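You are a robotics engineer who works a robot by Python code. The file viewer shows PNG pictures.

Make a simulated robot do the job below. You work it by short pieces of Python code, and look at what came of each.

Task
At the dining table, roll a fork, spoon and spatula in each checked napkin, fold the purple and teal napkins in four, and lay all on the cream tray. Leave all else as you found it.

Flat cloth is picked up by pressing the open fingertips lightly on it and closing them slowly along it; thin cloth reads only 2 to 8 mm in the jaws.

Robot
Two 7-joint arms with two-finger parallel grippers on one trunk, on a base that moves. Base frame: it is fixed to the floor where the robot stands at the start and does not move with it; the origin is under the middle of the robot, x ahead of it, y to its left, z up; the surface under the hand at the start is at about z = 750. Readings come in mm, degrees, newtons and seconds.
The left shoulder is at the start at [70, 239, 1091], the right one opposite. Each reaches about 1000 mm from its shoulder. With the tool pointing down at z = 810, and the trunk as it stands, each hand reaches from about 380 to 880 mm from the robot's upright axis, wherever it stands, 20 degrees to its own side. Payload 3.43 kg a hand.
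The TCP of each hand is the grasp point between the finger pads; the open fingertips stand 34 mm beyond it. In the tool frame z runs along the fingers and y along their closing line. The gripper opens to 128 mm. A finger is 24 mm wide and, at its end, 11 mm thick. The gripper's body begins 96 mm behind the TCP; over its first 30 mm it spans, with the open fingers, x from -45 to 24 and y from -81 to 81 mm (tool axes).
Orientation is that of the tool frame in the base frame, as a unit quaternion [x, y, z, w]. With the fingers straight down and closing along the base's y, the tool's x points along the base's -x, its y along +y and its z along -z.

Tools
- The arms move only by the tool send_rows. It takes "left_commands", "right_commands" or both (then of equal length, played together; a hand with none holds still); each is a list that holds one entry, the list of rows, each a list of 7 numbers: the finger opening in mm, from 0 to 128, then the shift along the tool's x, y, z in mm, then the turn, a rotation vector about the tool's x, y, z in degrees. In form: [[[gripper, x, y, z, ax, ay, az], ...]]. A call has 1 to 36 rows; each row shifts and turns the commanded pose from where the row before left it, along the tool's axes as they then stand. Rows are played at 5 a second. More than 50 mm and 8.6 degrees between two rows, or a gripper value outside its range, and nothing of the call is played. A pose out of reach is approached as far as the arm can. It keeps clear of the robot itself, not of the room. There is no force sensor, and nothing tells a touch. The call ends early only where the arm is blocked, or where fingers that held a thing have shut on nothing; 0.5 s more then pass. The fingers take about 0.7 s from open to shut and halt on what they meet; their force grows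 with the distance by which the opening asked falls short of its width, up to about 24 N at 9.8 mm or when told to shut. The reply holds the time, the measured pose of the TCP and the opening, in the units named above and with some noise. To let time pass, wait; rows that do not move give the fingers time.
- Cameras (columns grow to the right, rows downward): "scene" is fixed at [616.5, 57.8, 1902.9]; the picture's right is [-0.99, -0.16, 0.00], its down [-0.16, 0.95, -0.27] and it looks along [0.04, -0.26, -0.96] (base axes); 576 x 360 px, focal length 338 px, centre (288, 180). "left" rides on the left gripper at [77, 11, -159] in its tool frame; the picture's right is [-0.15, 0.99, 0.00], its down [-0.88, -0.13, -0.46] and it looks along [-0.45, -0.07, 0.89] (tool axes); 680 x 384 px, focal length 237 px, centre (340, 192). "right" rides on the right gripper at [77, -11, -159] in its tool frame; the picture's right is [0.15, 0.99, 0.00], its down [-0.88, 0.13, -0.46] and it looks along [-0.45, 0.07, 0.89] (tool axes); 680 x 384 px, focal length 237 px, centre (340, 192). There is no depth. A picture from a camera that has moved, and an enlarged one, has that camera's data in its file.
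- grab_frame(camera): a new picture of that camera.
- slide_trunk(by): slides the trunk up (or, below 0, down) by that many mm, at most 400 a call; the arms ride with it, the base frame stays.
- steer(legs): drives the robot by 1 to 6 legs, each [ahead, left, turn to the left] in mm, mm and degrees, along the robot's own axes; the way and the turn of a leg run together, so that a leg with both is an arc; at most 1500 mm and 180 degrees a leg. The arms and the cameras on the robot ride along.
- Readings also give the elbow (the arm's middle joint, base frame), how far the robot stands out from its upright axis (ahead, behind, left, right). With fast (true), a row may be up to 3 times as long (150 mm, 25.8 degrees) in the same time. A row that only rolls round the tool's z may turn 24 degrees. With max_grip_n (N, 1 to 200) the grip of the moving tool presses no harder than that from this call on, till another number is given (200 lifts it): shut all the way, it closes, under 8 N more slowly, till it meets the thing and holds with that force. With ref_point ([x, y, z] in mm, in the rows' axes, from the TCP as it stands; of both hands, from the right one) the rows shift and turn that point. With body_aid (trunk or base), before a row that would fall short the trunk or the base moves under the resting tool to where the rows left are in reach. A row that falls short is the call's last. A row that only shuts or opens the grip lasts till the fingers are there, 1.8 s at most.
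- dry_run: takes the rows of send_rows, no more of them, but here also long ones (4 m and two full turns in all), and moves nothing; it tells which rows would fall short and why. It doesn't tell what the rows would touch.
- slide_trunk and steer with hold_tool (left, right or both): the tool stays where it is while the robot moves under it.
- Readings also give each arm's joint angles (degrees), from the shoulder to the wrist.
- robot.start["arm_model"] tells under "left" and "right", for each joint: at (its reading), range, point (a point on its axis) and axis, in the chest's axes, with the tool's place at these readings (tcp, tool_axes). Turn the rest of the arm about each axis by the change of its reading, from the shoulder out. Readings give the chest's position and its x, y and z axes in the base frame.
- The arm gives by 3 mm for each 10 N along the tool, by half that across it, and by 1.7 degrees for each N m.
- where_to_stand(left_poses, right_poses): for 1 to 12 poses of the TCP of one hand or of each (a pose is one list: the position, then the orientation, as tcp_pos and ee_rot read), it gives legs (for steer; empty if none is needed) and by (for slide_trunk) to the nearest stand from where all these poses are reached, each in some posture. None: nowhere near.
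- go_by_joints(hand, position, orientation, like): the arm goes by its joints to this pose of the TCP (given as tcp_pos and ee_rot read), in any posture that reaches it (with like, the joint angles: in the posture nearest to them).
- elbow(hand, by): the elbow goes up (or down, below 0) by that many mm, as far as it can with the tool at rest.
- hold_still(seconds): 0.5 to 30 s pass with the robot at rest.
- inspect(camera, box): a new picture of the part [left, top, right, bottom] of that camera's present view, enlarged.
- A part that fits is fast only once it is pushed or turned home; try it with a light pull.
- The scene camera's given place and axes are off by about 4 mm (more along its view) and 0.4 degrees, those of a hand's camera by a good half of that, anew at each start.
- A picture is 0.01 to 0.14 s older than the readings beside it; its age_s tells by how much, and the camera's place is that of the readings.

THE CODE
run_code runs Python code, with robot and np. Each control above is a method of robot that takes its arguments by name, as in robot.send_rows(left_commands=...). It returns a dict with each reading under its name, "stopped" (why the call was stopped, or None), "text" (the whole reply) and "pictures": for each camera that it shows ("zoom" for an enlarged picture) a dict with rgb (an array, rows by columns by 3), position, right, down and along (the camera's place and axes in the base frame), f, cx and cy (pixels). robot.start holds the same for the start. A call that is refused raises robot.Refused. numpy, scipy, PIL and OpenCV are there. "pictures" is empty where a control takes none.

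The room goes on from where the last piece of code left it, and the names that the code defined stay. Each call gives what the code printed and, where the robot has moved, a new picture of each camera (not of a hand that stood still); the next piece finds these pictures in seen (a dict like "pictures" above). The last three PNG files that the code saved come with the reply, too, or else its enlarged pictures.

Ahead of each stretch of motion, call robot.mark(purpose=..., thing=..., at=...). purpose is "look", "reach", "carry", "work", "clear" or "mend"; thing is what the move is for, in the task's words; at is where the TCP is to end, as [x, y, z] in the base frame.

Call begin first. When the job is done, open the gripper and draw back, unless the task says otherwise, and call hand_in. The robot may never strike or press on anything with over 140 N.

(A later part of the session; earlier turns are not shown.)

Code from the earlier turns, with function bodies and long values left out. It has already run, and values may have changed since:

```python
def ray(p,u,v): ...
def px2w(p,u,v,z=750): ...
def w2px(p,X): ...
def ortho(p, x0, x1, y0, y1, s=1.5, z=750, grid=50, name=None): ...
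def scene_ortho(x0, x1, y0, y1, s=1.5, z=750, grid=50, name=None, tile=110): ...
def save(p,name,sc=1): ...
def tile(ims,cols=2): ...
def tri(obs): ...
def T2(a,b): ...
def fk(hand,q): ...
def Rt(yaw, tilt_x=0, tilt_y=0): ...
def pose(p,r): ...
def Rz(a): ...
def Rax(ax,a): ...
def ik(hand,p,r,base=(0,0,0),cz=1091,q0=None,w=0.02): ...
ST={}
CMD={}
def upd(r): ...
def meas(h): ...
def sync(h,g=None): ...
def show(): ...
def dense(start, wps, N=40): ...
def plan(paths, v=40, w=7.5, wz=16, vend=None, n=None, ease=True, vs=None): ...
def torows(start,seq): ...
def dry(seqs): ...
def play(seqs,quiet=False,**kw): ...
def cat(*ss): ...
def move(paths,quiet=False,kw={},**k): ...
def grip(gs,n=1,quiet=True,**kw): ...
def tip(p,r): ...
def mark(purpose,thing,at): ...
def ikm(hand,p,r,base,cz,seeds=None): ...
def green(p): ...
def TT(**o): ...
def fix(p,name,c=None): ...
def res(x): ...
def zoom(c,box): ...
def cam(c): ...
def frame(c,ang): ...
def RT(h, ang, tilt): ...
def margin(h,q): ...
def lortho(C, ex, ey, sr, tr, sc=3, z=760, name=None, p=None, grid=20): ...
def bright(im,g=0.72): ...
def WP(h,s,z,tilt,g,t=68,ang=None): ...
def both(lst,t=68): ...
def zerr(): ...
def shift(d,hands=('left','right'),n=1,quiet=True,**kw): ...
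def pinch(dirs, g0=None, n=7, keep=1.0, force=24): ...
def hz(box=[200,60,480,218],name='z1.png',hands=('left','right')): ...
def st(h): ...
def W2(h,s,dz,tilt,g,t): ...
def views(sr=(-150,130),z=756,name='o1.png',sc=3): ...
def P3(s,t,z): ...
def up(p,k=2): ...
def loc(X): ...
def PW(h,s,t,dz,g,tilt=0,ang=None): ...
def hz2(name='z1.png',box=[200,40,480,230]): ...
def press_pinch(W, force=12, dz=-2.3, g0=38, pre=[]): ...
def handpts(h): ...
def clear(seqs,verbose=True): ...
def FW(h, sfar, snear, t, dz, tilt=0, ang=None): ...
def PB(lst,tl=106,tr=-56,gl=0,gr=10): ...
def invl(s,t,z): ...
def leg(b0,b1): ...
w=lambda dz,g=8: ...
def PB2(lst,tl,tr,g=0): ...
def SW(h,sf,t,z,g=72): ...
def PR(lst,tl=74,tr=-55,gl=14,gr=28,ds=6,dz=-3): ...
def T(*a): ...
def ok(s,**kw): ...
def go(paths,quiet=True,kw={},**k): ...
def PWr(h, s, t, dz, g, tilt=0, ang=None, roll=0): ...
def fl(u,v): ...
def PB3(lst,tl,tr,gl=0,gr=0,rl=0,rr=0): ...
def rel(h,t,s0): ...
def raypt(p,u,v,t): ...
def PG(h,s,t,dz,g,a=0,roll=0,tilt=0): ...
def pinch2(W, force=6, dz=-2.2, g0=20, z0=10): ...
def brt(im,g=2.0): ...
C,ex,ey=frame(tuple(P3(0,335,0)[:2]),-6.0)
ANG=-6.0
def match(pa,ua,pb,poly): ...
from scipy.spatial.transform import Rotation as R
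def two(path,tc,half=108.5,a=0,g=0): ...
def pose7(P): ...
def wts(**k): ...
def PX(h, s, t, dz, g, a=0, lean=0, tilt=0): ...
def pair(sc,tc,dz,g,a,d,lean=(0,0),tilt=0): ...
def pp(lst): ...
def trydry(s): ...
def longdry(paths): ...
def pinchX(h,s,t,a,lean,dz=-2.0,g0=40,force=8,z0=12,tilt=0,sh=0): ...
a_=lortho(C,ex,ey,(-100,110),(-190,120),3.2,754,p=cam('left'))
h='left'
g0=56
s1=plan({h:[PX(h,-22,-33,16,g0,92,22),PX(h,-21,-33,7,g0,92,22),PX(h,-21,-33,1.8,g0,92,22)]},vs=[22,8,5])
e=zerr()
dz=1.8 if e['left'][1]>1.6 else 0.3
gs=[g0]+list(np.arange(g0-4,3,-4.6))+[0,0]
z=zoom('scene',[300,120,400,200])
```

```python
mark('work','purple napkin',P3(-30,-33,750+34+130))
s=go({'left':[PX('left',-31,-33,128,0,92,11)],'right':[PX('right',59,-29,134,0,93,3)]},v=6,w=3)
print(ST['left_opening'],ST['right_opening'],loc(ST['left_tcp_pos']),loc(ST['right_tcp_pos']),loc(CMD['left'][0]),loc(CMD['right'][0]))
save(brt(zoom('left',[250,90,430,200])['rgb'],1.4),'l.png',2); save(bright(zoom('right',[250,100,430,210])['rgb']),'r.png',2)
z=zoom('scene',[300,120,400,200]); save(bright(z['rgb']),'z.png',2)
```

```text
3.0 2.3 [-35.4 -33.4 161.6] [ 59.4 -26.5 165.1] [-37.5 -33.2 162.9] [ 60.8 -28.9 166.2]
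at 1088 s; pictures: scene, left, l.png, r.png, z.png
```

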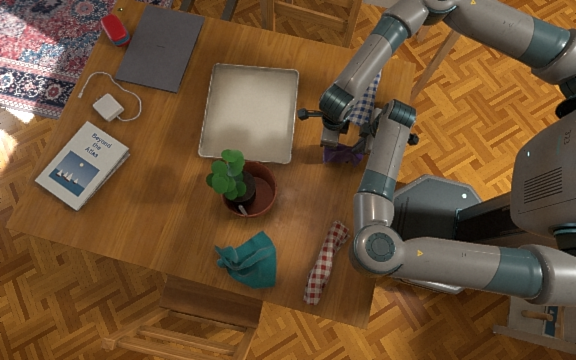

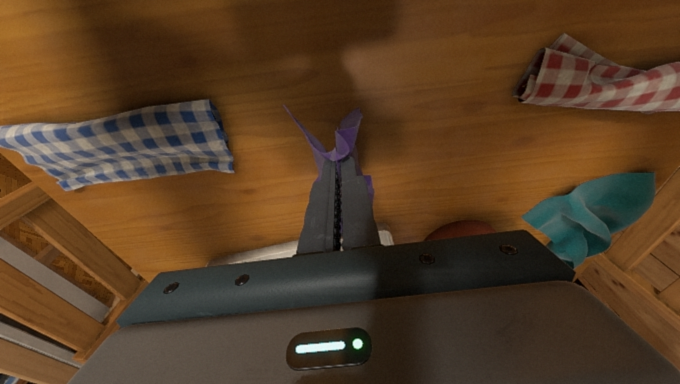

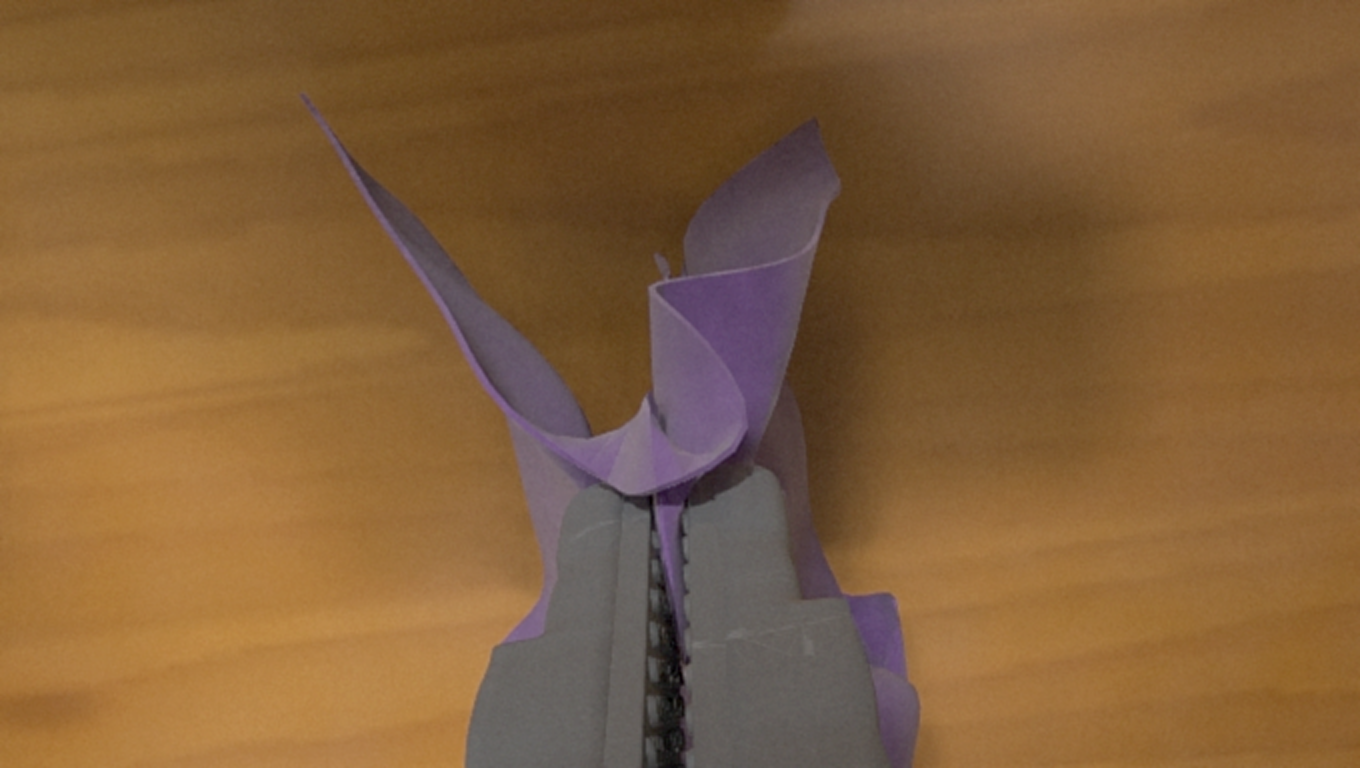

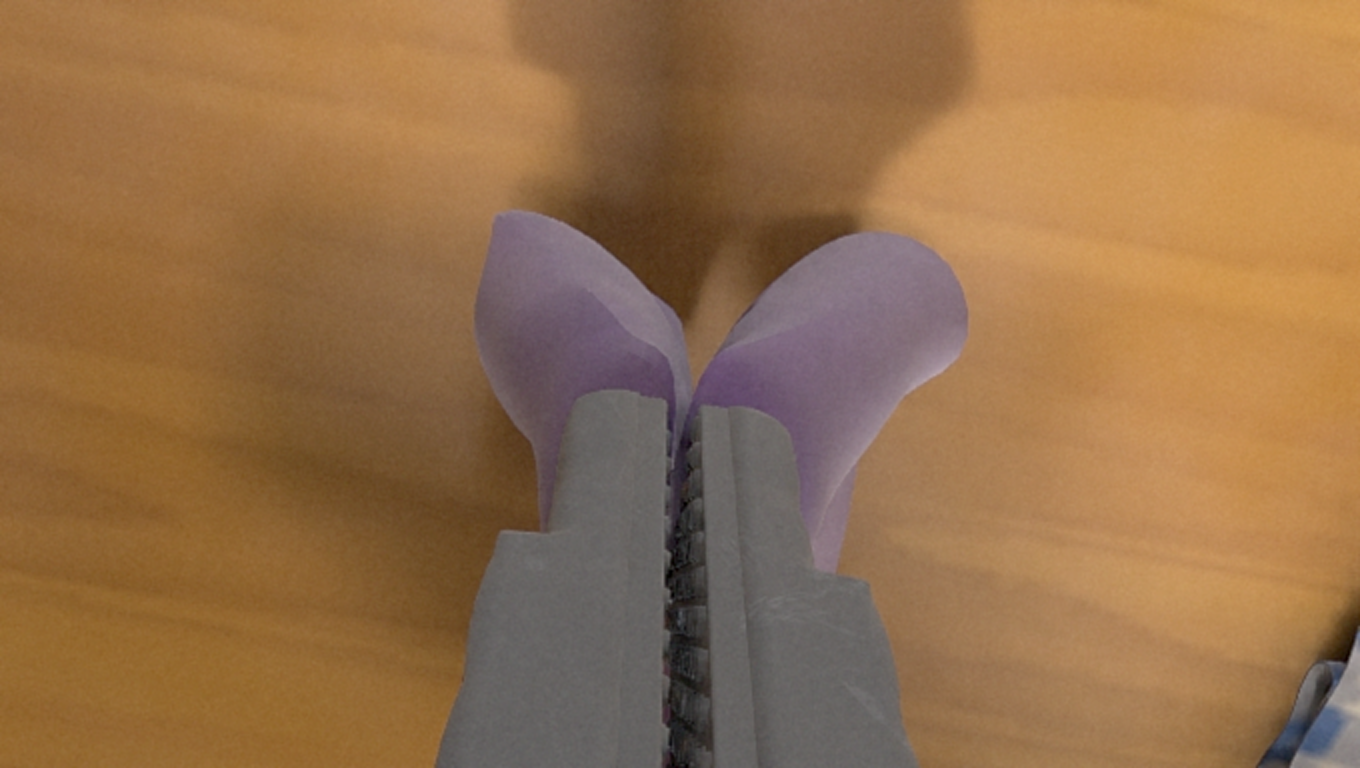

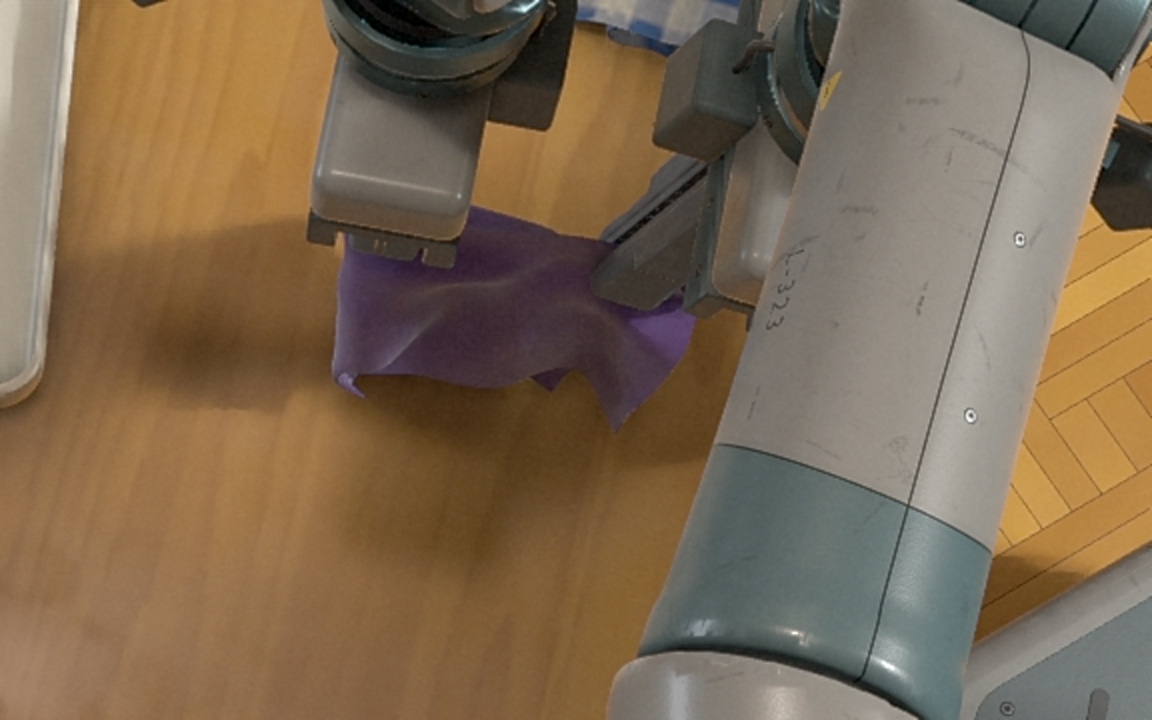

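```python
mark('work','purple napkin',P3(122,-280,750+34+16))
def pr2(sc,tc,h,tl,g=0,d=44.2): return pair(sc,tc,(h-5,h),g,92,d,(11,3),tl)
K=[pr2(55,-36,118,0),pr2(84,-76,102,3),pr2(104,-130,90,6),pr2(117,-185,74,10)]
s=plan(pp(K),v=20); clear(s)
K2=[pr2(121,-235,52,17),pr2(122,-268,31,22),pr2(122,-280,20,25)]
print(trydry(plan(pp(K+K2),v=20)))
play(ok(s),quiet=True)
print(ST['left_opening'],ST['right_opening'])
save(brt(zoom('left',[230,80,470,230])['rgb'],1.4),'l.png',2); save(bright(zoom('right',[210,80,450,230])['rgb']),'r.png',2)
z=zoom('scene',[270,80,370,170]); save(bright(z['rgb']),'z.png',2)
```

```text
{'left': {'pot': 210, 'leaves': 252, 'body_z': 177}, 'right': {'pot': 144, 'leaves': 111, 'body_z': 184}}
left hand would fall short: row 13, 14, 15, 16, 17, 18, 19 (row 13: joint 2 at its end (1 is at the shoulder); short by 4.0 mm and 0.0 degrees; no clear posture reaches the last pose from here; it does with the base 141.0 mm ahead and -141.0 to the left; with body_aid the robot looks for a place from which the rows are in reach)
3.0 2.3
at 1091 s; pictures: scene, right, left, l.png, r.png, z.png
```

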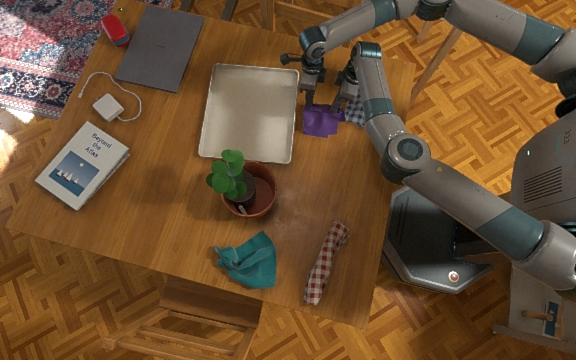

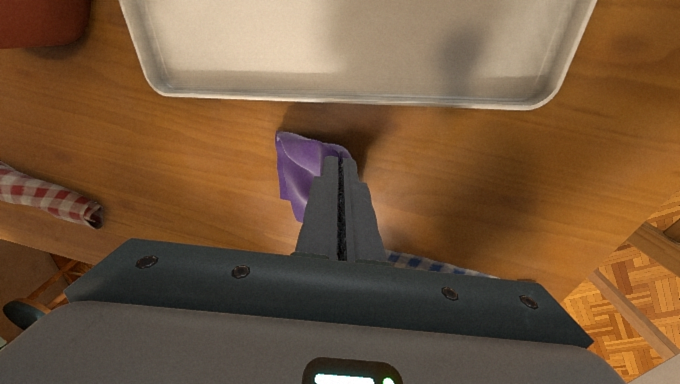

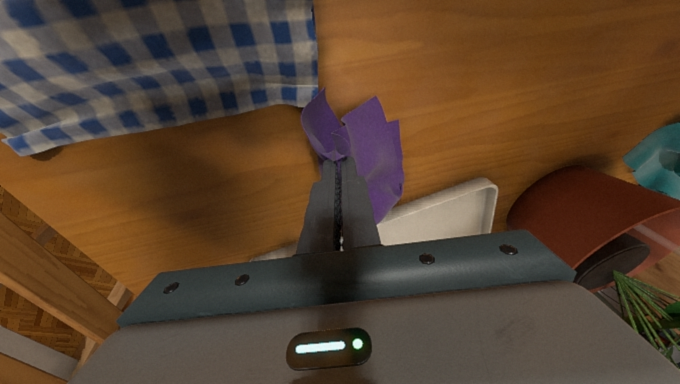

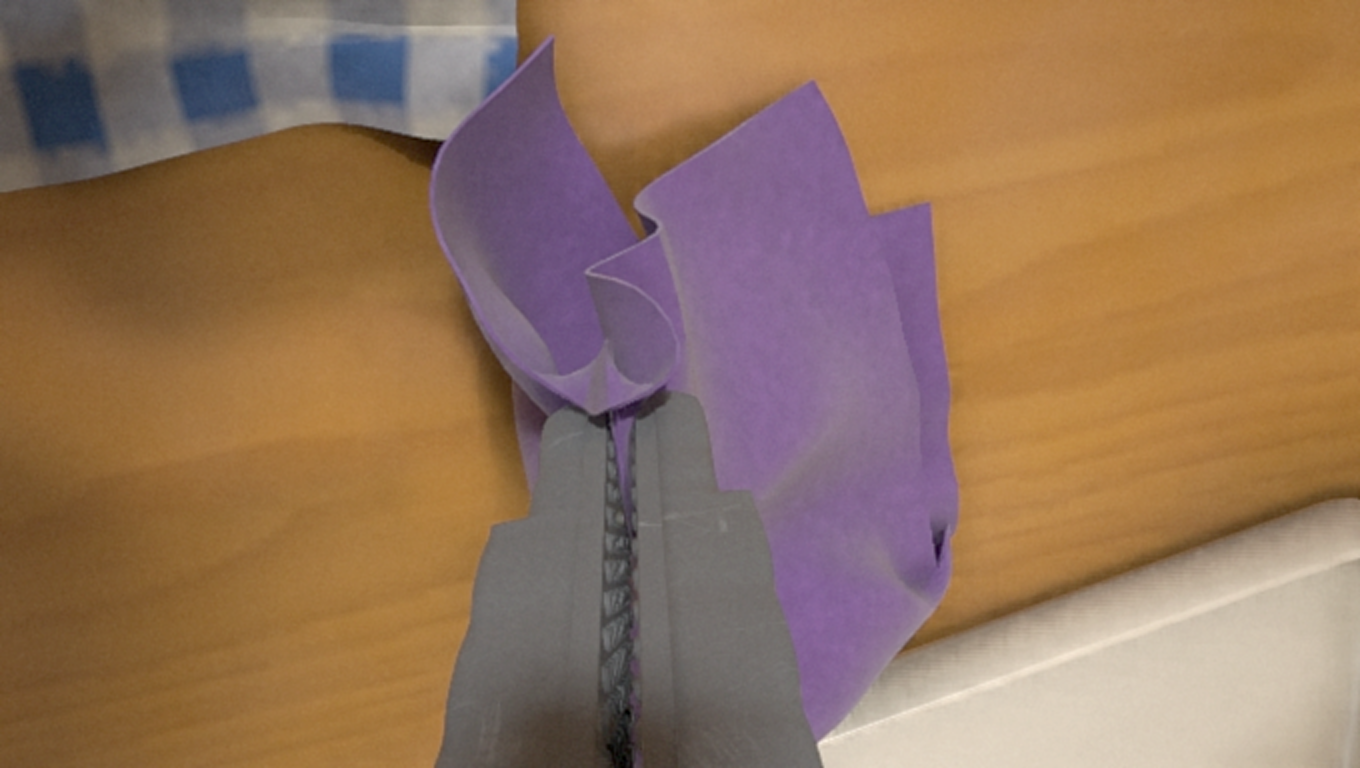

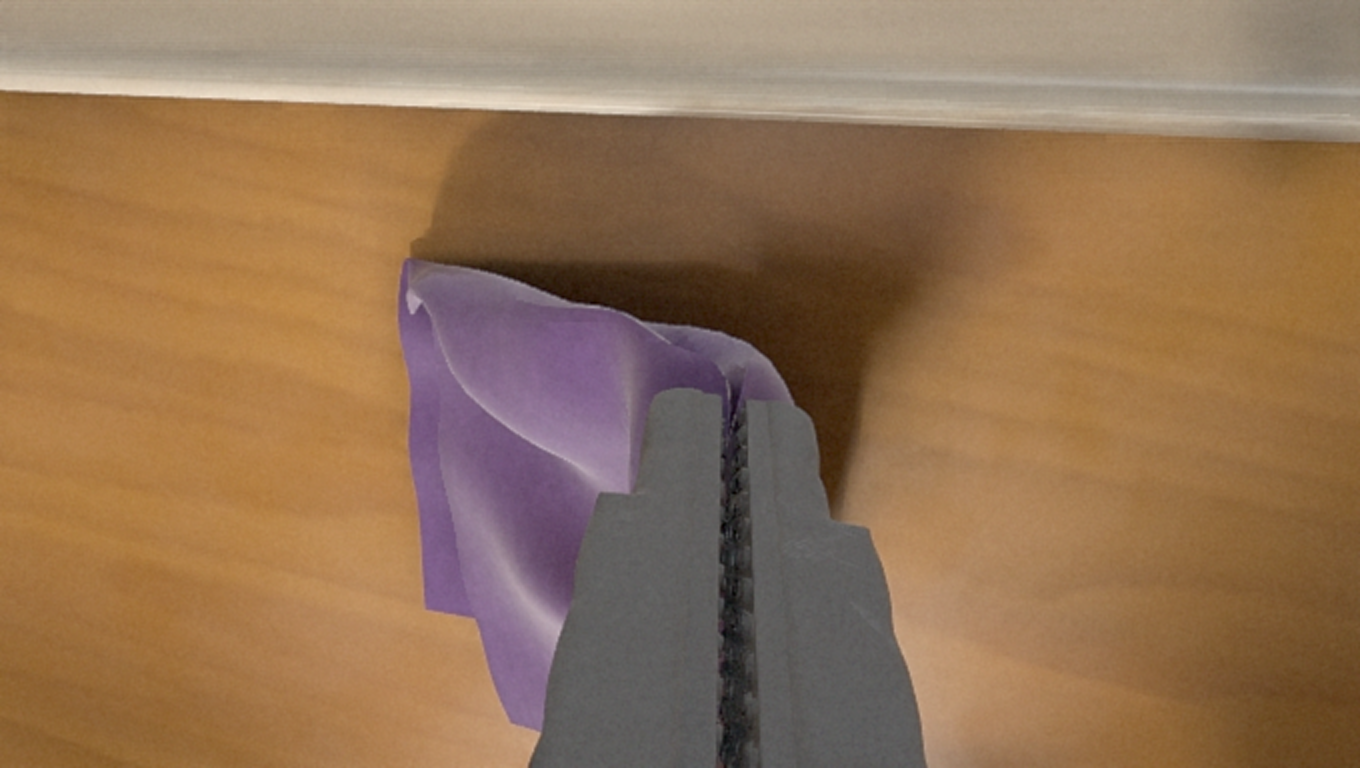

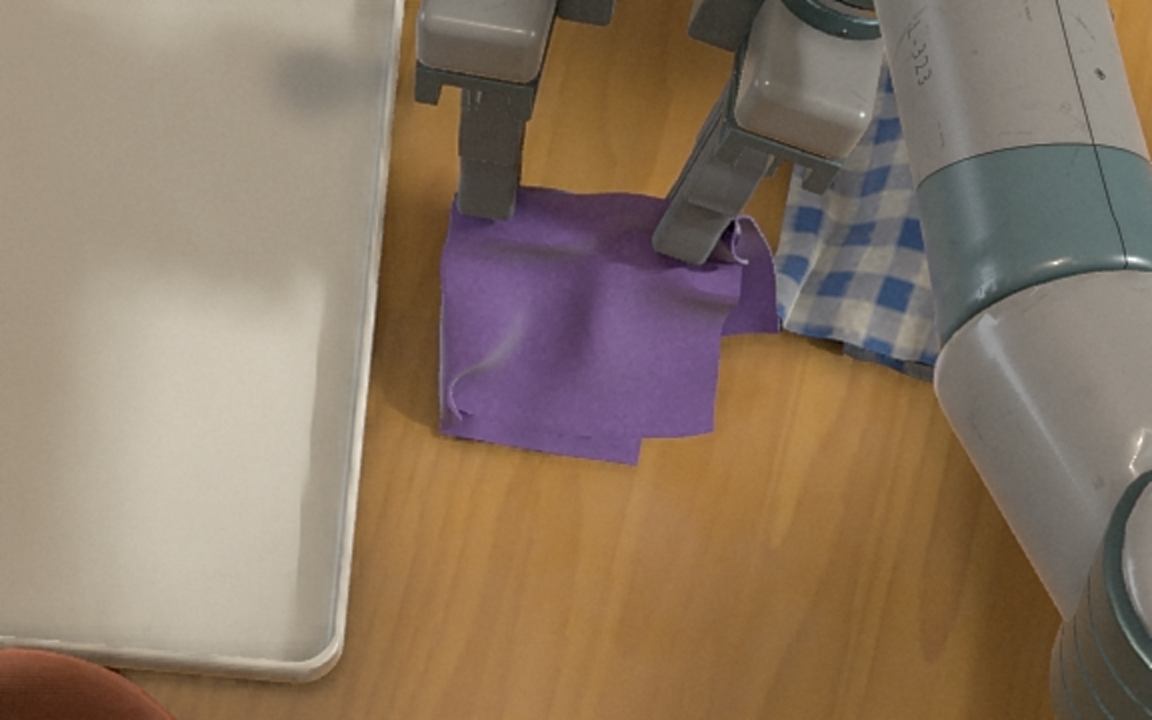

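```python
for tc,tl in ((-262,2),(-255,2),(-250,6),(-245,8),(-240,12)):
    K2=[pr2(120,-185+(tc+185)*0.55,54,(10+tl)/2),pr2(121,-185+(tc+185)*0.88,33,tl),pr2(121,tc,21,tl)]
    print(tc,tl,trydry(plan(pp(K2),v=16))[:200])
```

```text
-262 2 left hand would fall short: row 3, 4, 5, 6, 7 (row 3: joint 2 at its end (1 is at the shoulder); short by 8.0 mm and 1.0 degrees; no clear posture reaches the last pose from here; it does with the bas
-255 2 left hand would fall short: row 3, 4, 5, 6, 7 (row 3: joint 2 at its end (1 is at the shoulder); short by 3.0 mm and 0.0 degrees; no clear posture reaches the last pose from here; it does with the bas
-250 6 left hand would fall short: row 3, 4, 5, 6, 7 (row 3: joint 2 at its end (1 is at the shoulder); short by 11.0 mm and 0.0 degrees; no clear posture reaches the last pose from here; it does with the ba
-245 8 left hand would fall short: row 3, 4, 5, 6, 7 (row 3: joint 2 at its end (1 is at the shoulder); short by 12.0 mm and 0.0 degrees; no clear posture reaches the last pose from here; it does with the ba
-240 12 left hand would fall short: row 2, 3, 4, 5, 6 (row 2: joint 2 at its end (1 is at the shoulder); short by 7.0 mm and 0.0 degrees; no clear posture reaches the last pose from here; it does with the bas
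at 1091 s; pictures: scene
```

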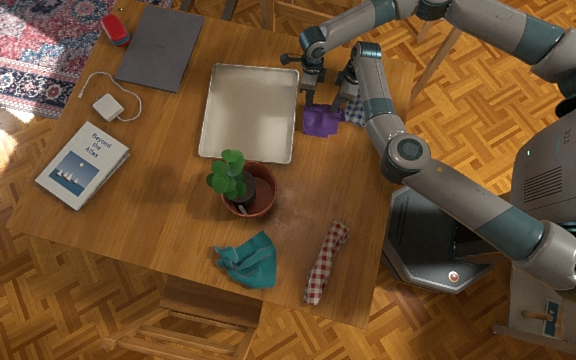

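```python
mark('work','purple napkin',P3(122,-280,750+34+16))
keep=dict(CMD)
r=robot.steer(legs=[[70,-150,0]],hold_tool='both'); upd(r); print(r['stopped'],ST['robot x, y, heading'],ST['left_opening'],ST['right_opening'])
for h in ('left','right'): print(h,loc(ST[h+'_tcp_pos']),loc(keep[h][0]))
sync('left',0); sync('right',0)
K2=[pr2(121,-235,52,17),pr2(122,-268,31,22),pr2(122,-280,20,25)]
s=plan(pp(K2),v=16); print(trydry(s)[:300])
```

```text
None [-32.2, -427.2, -5.5] 3.0 2.3
left [  68.  -192.4  102.4] [  66.5 -192.6  103.4]
right [ 162.1 -186.5  105.2] [ 163.2 -189.3  105.6]
every row is in reach
at 1095 s; pictures: scene
```

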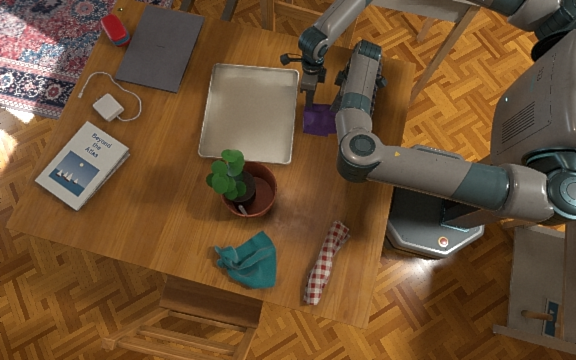

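```python
K2=[pr2(124,-235,52,17),pr2(127,-270,31,23),pr2(128,-286,21,27)]
s=plan(pp(K2),v=16); play(ok(s),quiet=True)
print(ST['left_opening'],ST['right_opening'])
save(brt(zoom('left',[230,60,490,230])['rgb'],1.4),'l.png',2); save(bright(zoom('right',[190,70,450,230])['rgb']),'r.png',2)
_=lortho(C,ex,ey,(0,220),(-340,-120),4,754,name='o.png')
```

```text
3.0 2.3
at 1097 s; pictures: scene, right, left, l.png, r.png, o.png
```

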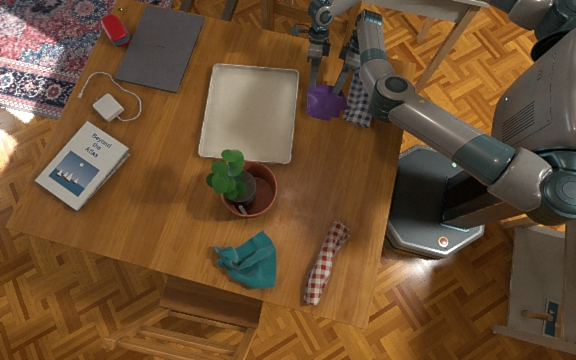

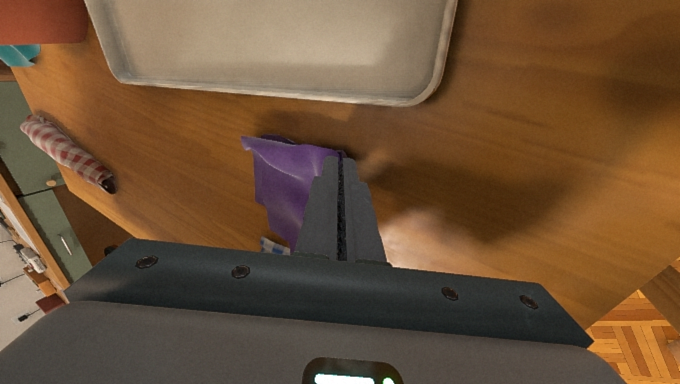

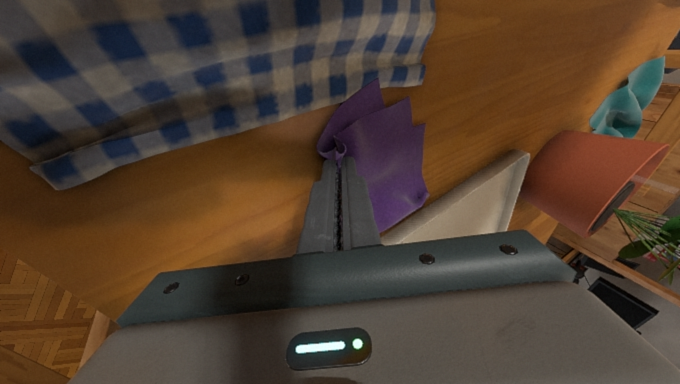

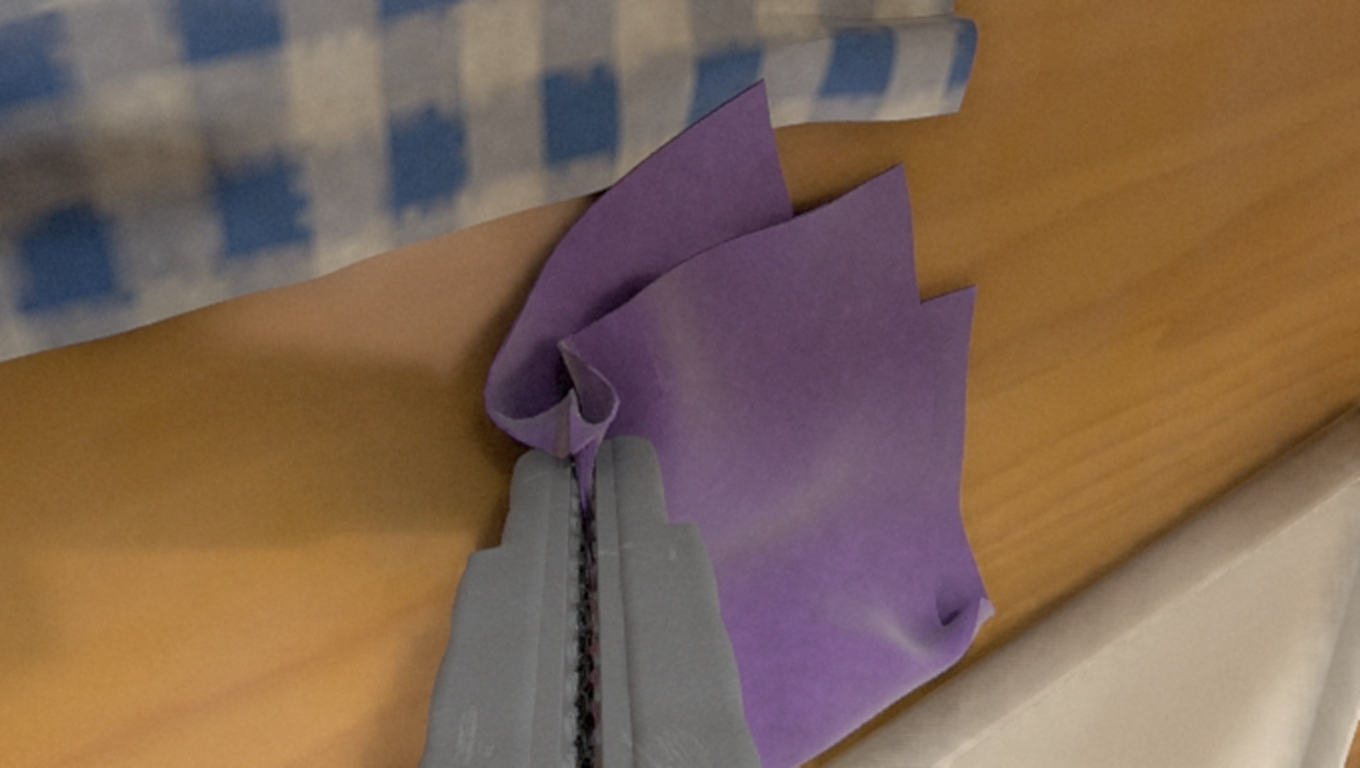

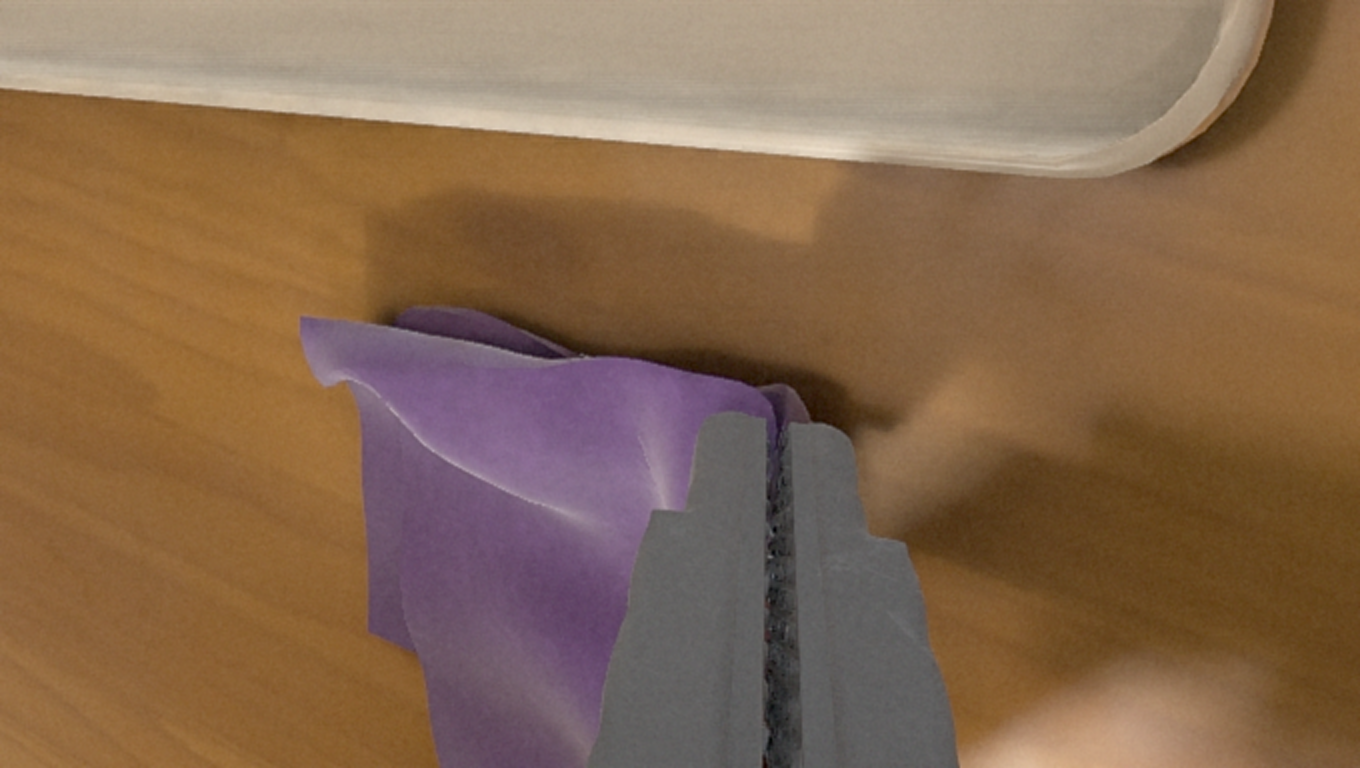

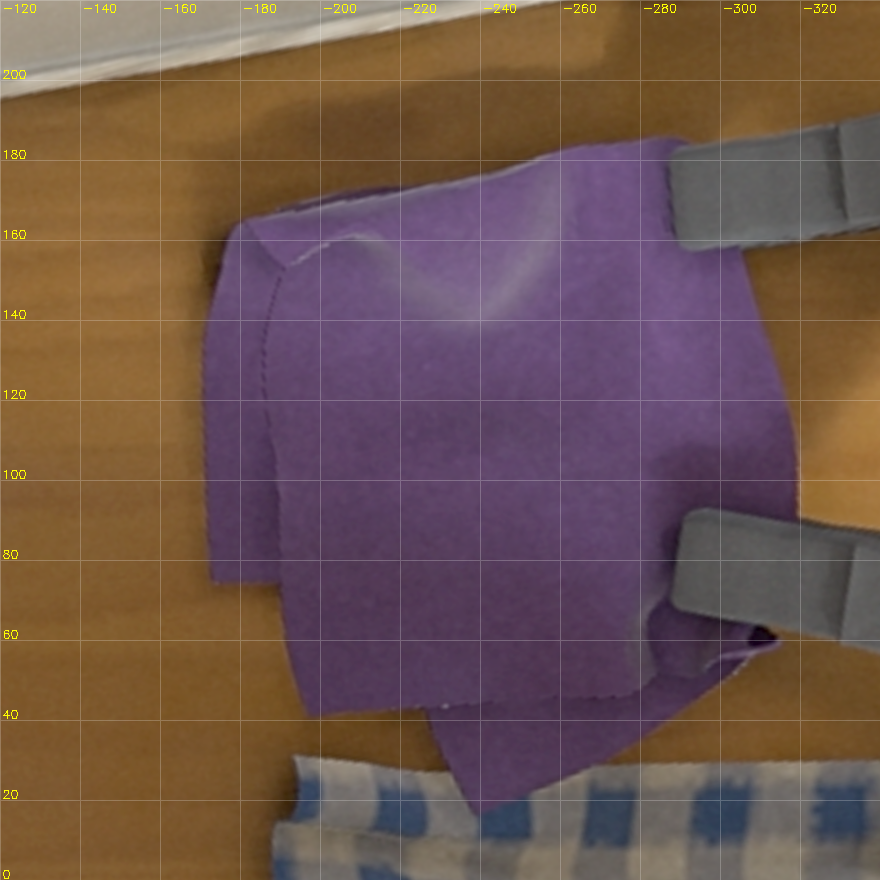

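```python
import json
am=robot.start['arm_model']
print(json.dumps(am['left'])[:2500])
print(ST['chest position'],ST['chest axes'],ST['trunk travel left (down, up)'],ST['left_joint angles'],ST['right_joint angles'])
```

```text
{"at": [100.07, 4.52, -86.89, 71.72, 98.21, -96.69, 67.76], "range": [[-66.0, 170.0], [-23.0, 147.0], [-147.0, 147.0], [2.0, 144.0], [-164.0, 164.0], [-115.0, 115.0], [-172.0, 172.0]], "point": [[66.3, 165.6, 0.2], [66.3, 241.7, 0.1], [192.4, 251.9, 22.9], [488.7, 243.1, 78.4], [558.5, 156.6, 96.3], [643.6, -54.0, 124.2], [644.0, -54.2, 69.2]], "axis": [[0.0, -1.0, 0.0021], [-0.1783, 0.002, 0.984], [-0.9809, -0.0791, -0.1776], [0.1822, -0.0561, -0.9817], [-0.372, 0.9202, -0.1217], [-0.9269, -0.3753, -0.0051], [-0.0067, 0.0029, 1.0]], "slides": [false, false, false, false, false, false, false], "tcp": [645.2, -54.7, -111.8], "tool_axes": [[-1.0, 0.0035, -0.0067], [0.0035, 1.0, -0.0029], [0.0067, -0.0029, -1.0]]}
[-25.6, -428.9, 1185.7] [[0.9951, -0.0985, -0.0047], [0.0985, 0.9951, 0.0017], [0.0045, -0.0022, 1.0]] [-667.0, 273.0] [79.7, -22.4, -108.4, 54.3, 74.5, -97.2, 78.8] [79.7, 33.5, -99.6, 74.0, 111.8, -60.0, -151.3]
at 1097 s; pictures: none, as the robot has not moved
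```

```python
from scipy.optimize import least_squares
def FK(h,q,full=False):
    m=am[h]; Rc=np.eye(3); pc=np.zeros(3); pts=[]
    for i in range(7):
        a_=np.array(m['axis'][i]); a_=a_/np.linalg.norm(a_); p_=np.array(m['point'][i]); pts.append(Rc@p_+pc)
        Ri=R.from_rotvec(a_*np.radians(q[i]-m['at'][i])).as_matrix()
        pc=Rc@(p_-Ri@p_)+pc; Rc=Rc@Ri
    out=(Rc@np.array(m['tcp'])+pc, Rc@np.array(m['tool_axes']).T)
    return out+(np.array(pts),) if full else out
def chestT(b,z): return np.array([b[0],b[1],z])+Rz(b[2]).apply([6.5,-1,0]), Rz(b[2]).as_matrix()
cp,cR=chestT(ST['robot x, y, heading'],ST['chest position'][2])
for h in ('left','right'):
    p_,R_=FK(h,ST[h+'_joint angles']); print(h,(cR@p_+cp-np.array(ST[h+'_tcp_pos'])).round(1))
def IK(h,P,b,z,q0):
    cp,cR=chestT(b,z); pt=cR.T@(P[0]-cp); Rt=cR.T@P[1].as_matrix(); rg=np.array(am[h]['range'])
    def f(q):
        p_,R_=FK(h,q); return np.r_[p_-pt,300*R.from_matrix(R_@Rt.T).as_rotvec(),0.02*(q-q0)]
    r_=least_squares(f,np.clip(q0,rg[:,0]+3.1,rg[:,1]-3.1),bounds=(rg[:,0]+3,rg[:,1]-3)); return r_.x,np.linalg.norm(r_.fun[:6])
Q0={'left':np.array([88.0,21.9,-113.0,97.7,84.5,-66.5,-13.0]),'right':np.array([93.8,27.2,-122.5,99.5,88.1,-58.7,-17.8])}
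def stand(s,t): p=P3(s,t,0); return [p[0],p[1],ANG]
def follow(h,Ps,b,z,q0=None,show=True):
    q=np.array(Q0[h] if q0 is None else q0,float); out=[]
    for P in Ps:
        q,e=IK(h,P,b,z,q); el=FK(h,q,True)[2][3]; out.append((round(e),q.round().astype(int).tolist(),int(el[2]+z)))
    if show:
        for o in out: print('  ',o)
    return out
path=[(-100,120,10),(-200,70,40),(-235,10,55),(-225,-15,60),(-201,1,60),(-185,45,45),(-140,95,20),(-75,115,0),(-10,85,-20),(25,40,-32),(35,18,-38)]
for bs,z in ((-584,1190),(-584,1290),(-640,1190),(-640,1260),(-660,1190)):
    o=follow('left',[PX('left',s_,48,h_,30,0,6,tl) for s_,h_,tl in path],stand(bs,0),z,show=False)
    print(bs,z,[x[0] for x in o],o[3][1:],o[-1][1:])
```

```text
left [-0.1  2.6  6.1]
right [-0.4  3.4  6.5]
-584 1190 [0, 53, 64, 0, 0, 31, 0, 0, 0, 0, 0] ([29, 24, -112, 135, -43, -112, 2], 831) ([69, -2, -68, 27, 84, -112, -59], 1048)
-584 1290 [0, 0, 0, 0, 0, 0, 0, 0, 0, 0, 20] ([37, 18, -128, 119, -35, -110, 26], 947) ([65, -8, -78, 10, 88, -101, -71], 1123)
-640 1190 [0, 24, 0, 0, 0, 3, 0, 0, 0, 3, 36] ([36, 25, -110, 133, -34, -108, 6], 860) ([73, -8, -63, 10, 75, -109, -69], 1082)
-640 1260 [0, 0, 0, 0, 0, 0, 0, 0, 0, 18, 52] ([49, 16, -132, 122, -24, -111, 32], 971) ([70, -7, -84, 10, 95, -100, -71], 1118)
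-660 1190 [0, 12, 0, 0, 0, 0, 0, 0, 0, 18, 51] ([43, 24, -114, 132, -29, -108, 12], 886) ([74, -7, -68, 10, 81, -107, -70], 1085)
at 1097 s; pictures: none, as the robot has not moved
```

```python
mark('mend','purple napkin',P3(55,-220,750+34))
s=plan(pp([pr2(128,-289,24,27,g=30)]),n=3); play(ok(s),quiet=True)
pl=[PX('left',83,-300,48,34,92,10,22),PX('left',66,-262,62,38,92,5,10),PX('left',56,-221,34,38,92,0,0)]
pr=[PX('right',173,-303,52,30,92,3,22),PX('right',175,-330,90,30,75,3,10),PX('right',150,-380,130,30,45,0,0)]
s=plan({'left':pl,'right':pr},v=28); play(ok(s),quiet=True)
_=lortho(C,ex,ey,(0,220),(-340,-120),4,754,name='o.png',p=cam('left'))
save(bright(zoom('right',[150,90,500,300])['rgb']),'r.png',2)
_=lortho(C,ex,ey,(0,220),(-340,-120),4,754,name='o2.png')
```

```text
at 1102 s; pictures: scene, right, left, o.png, r.png, o2.png
```

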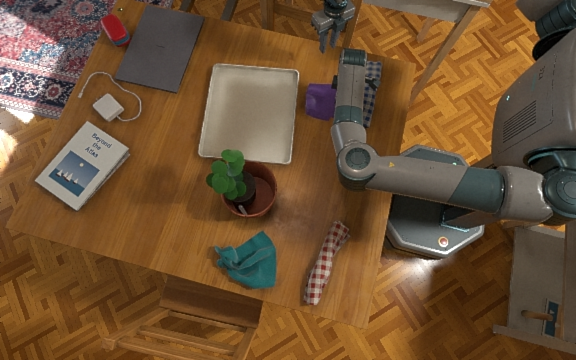

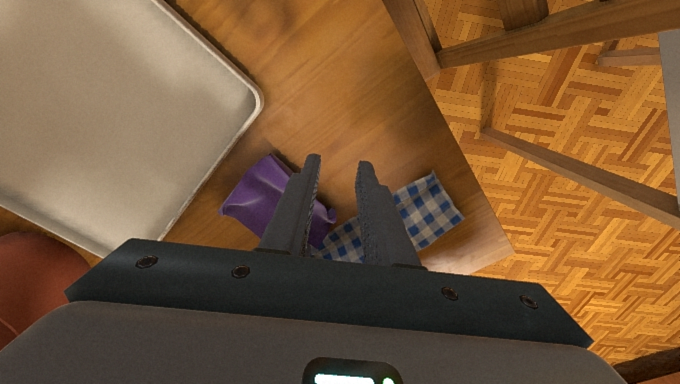

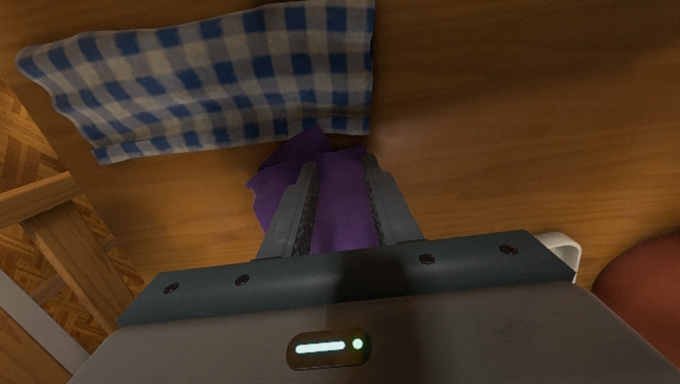

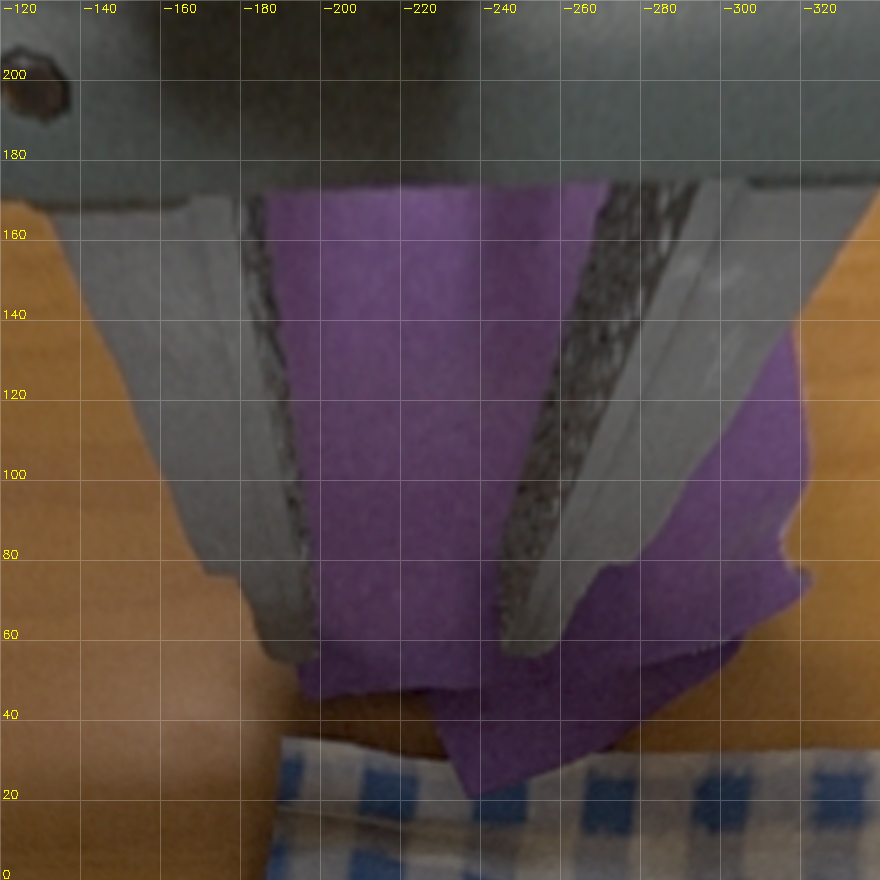

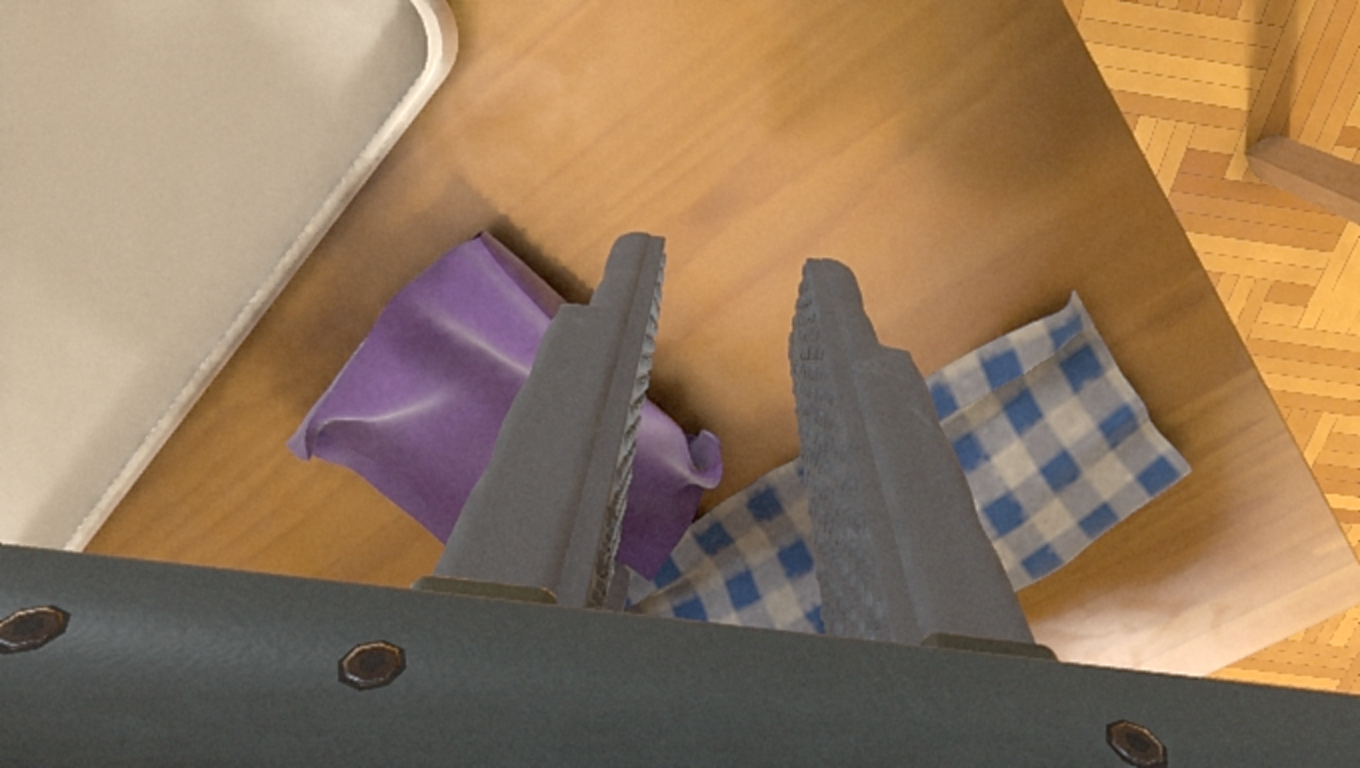

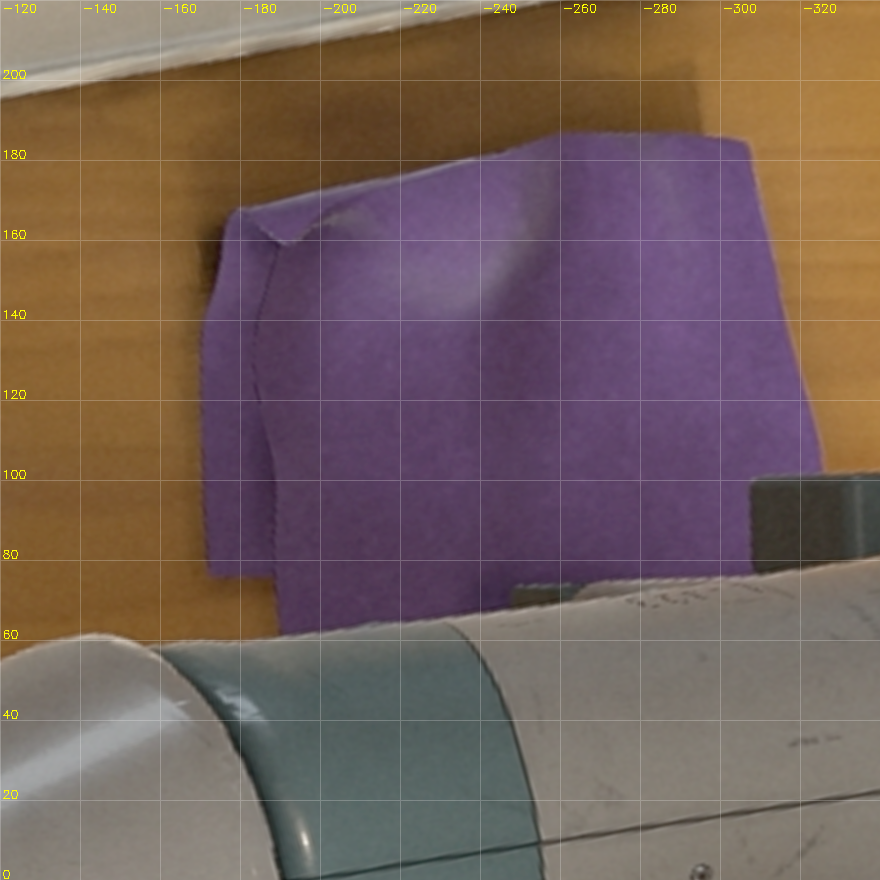

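```python
mark('mend','purple napkin',P3(57,-220,750+34))
pinchX('left',58,-220,93,0,dz=-2.0,g0=38,force=6,z0=14,tilt=-1.0)
assert ST['left_opening']>1.5
s=go({'left':[PX('left',60,-220,25,0,93),PX('left',75,-222,90,0,88)]},v=22)
print(ST['left_opening'])
save(brt(zoom('left',[200,60,500,240])['rgb'],1.4),'l.png',2)
save(bright(zoom('right',[150,90,500,300])['rgb']),'r.png',2)
```

```text
{'left': (np.float64(751.9), np.float64(2.4)), 'right': (np.float64(878.4), np.float64(0.2))} 2.0 30.4
1.7
at 1108 s; pictures: scene, left, l.png, r.png
```

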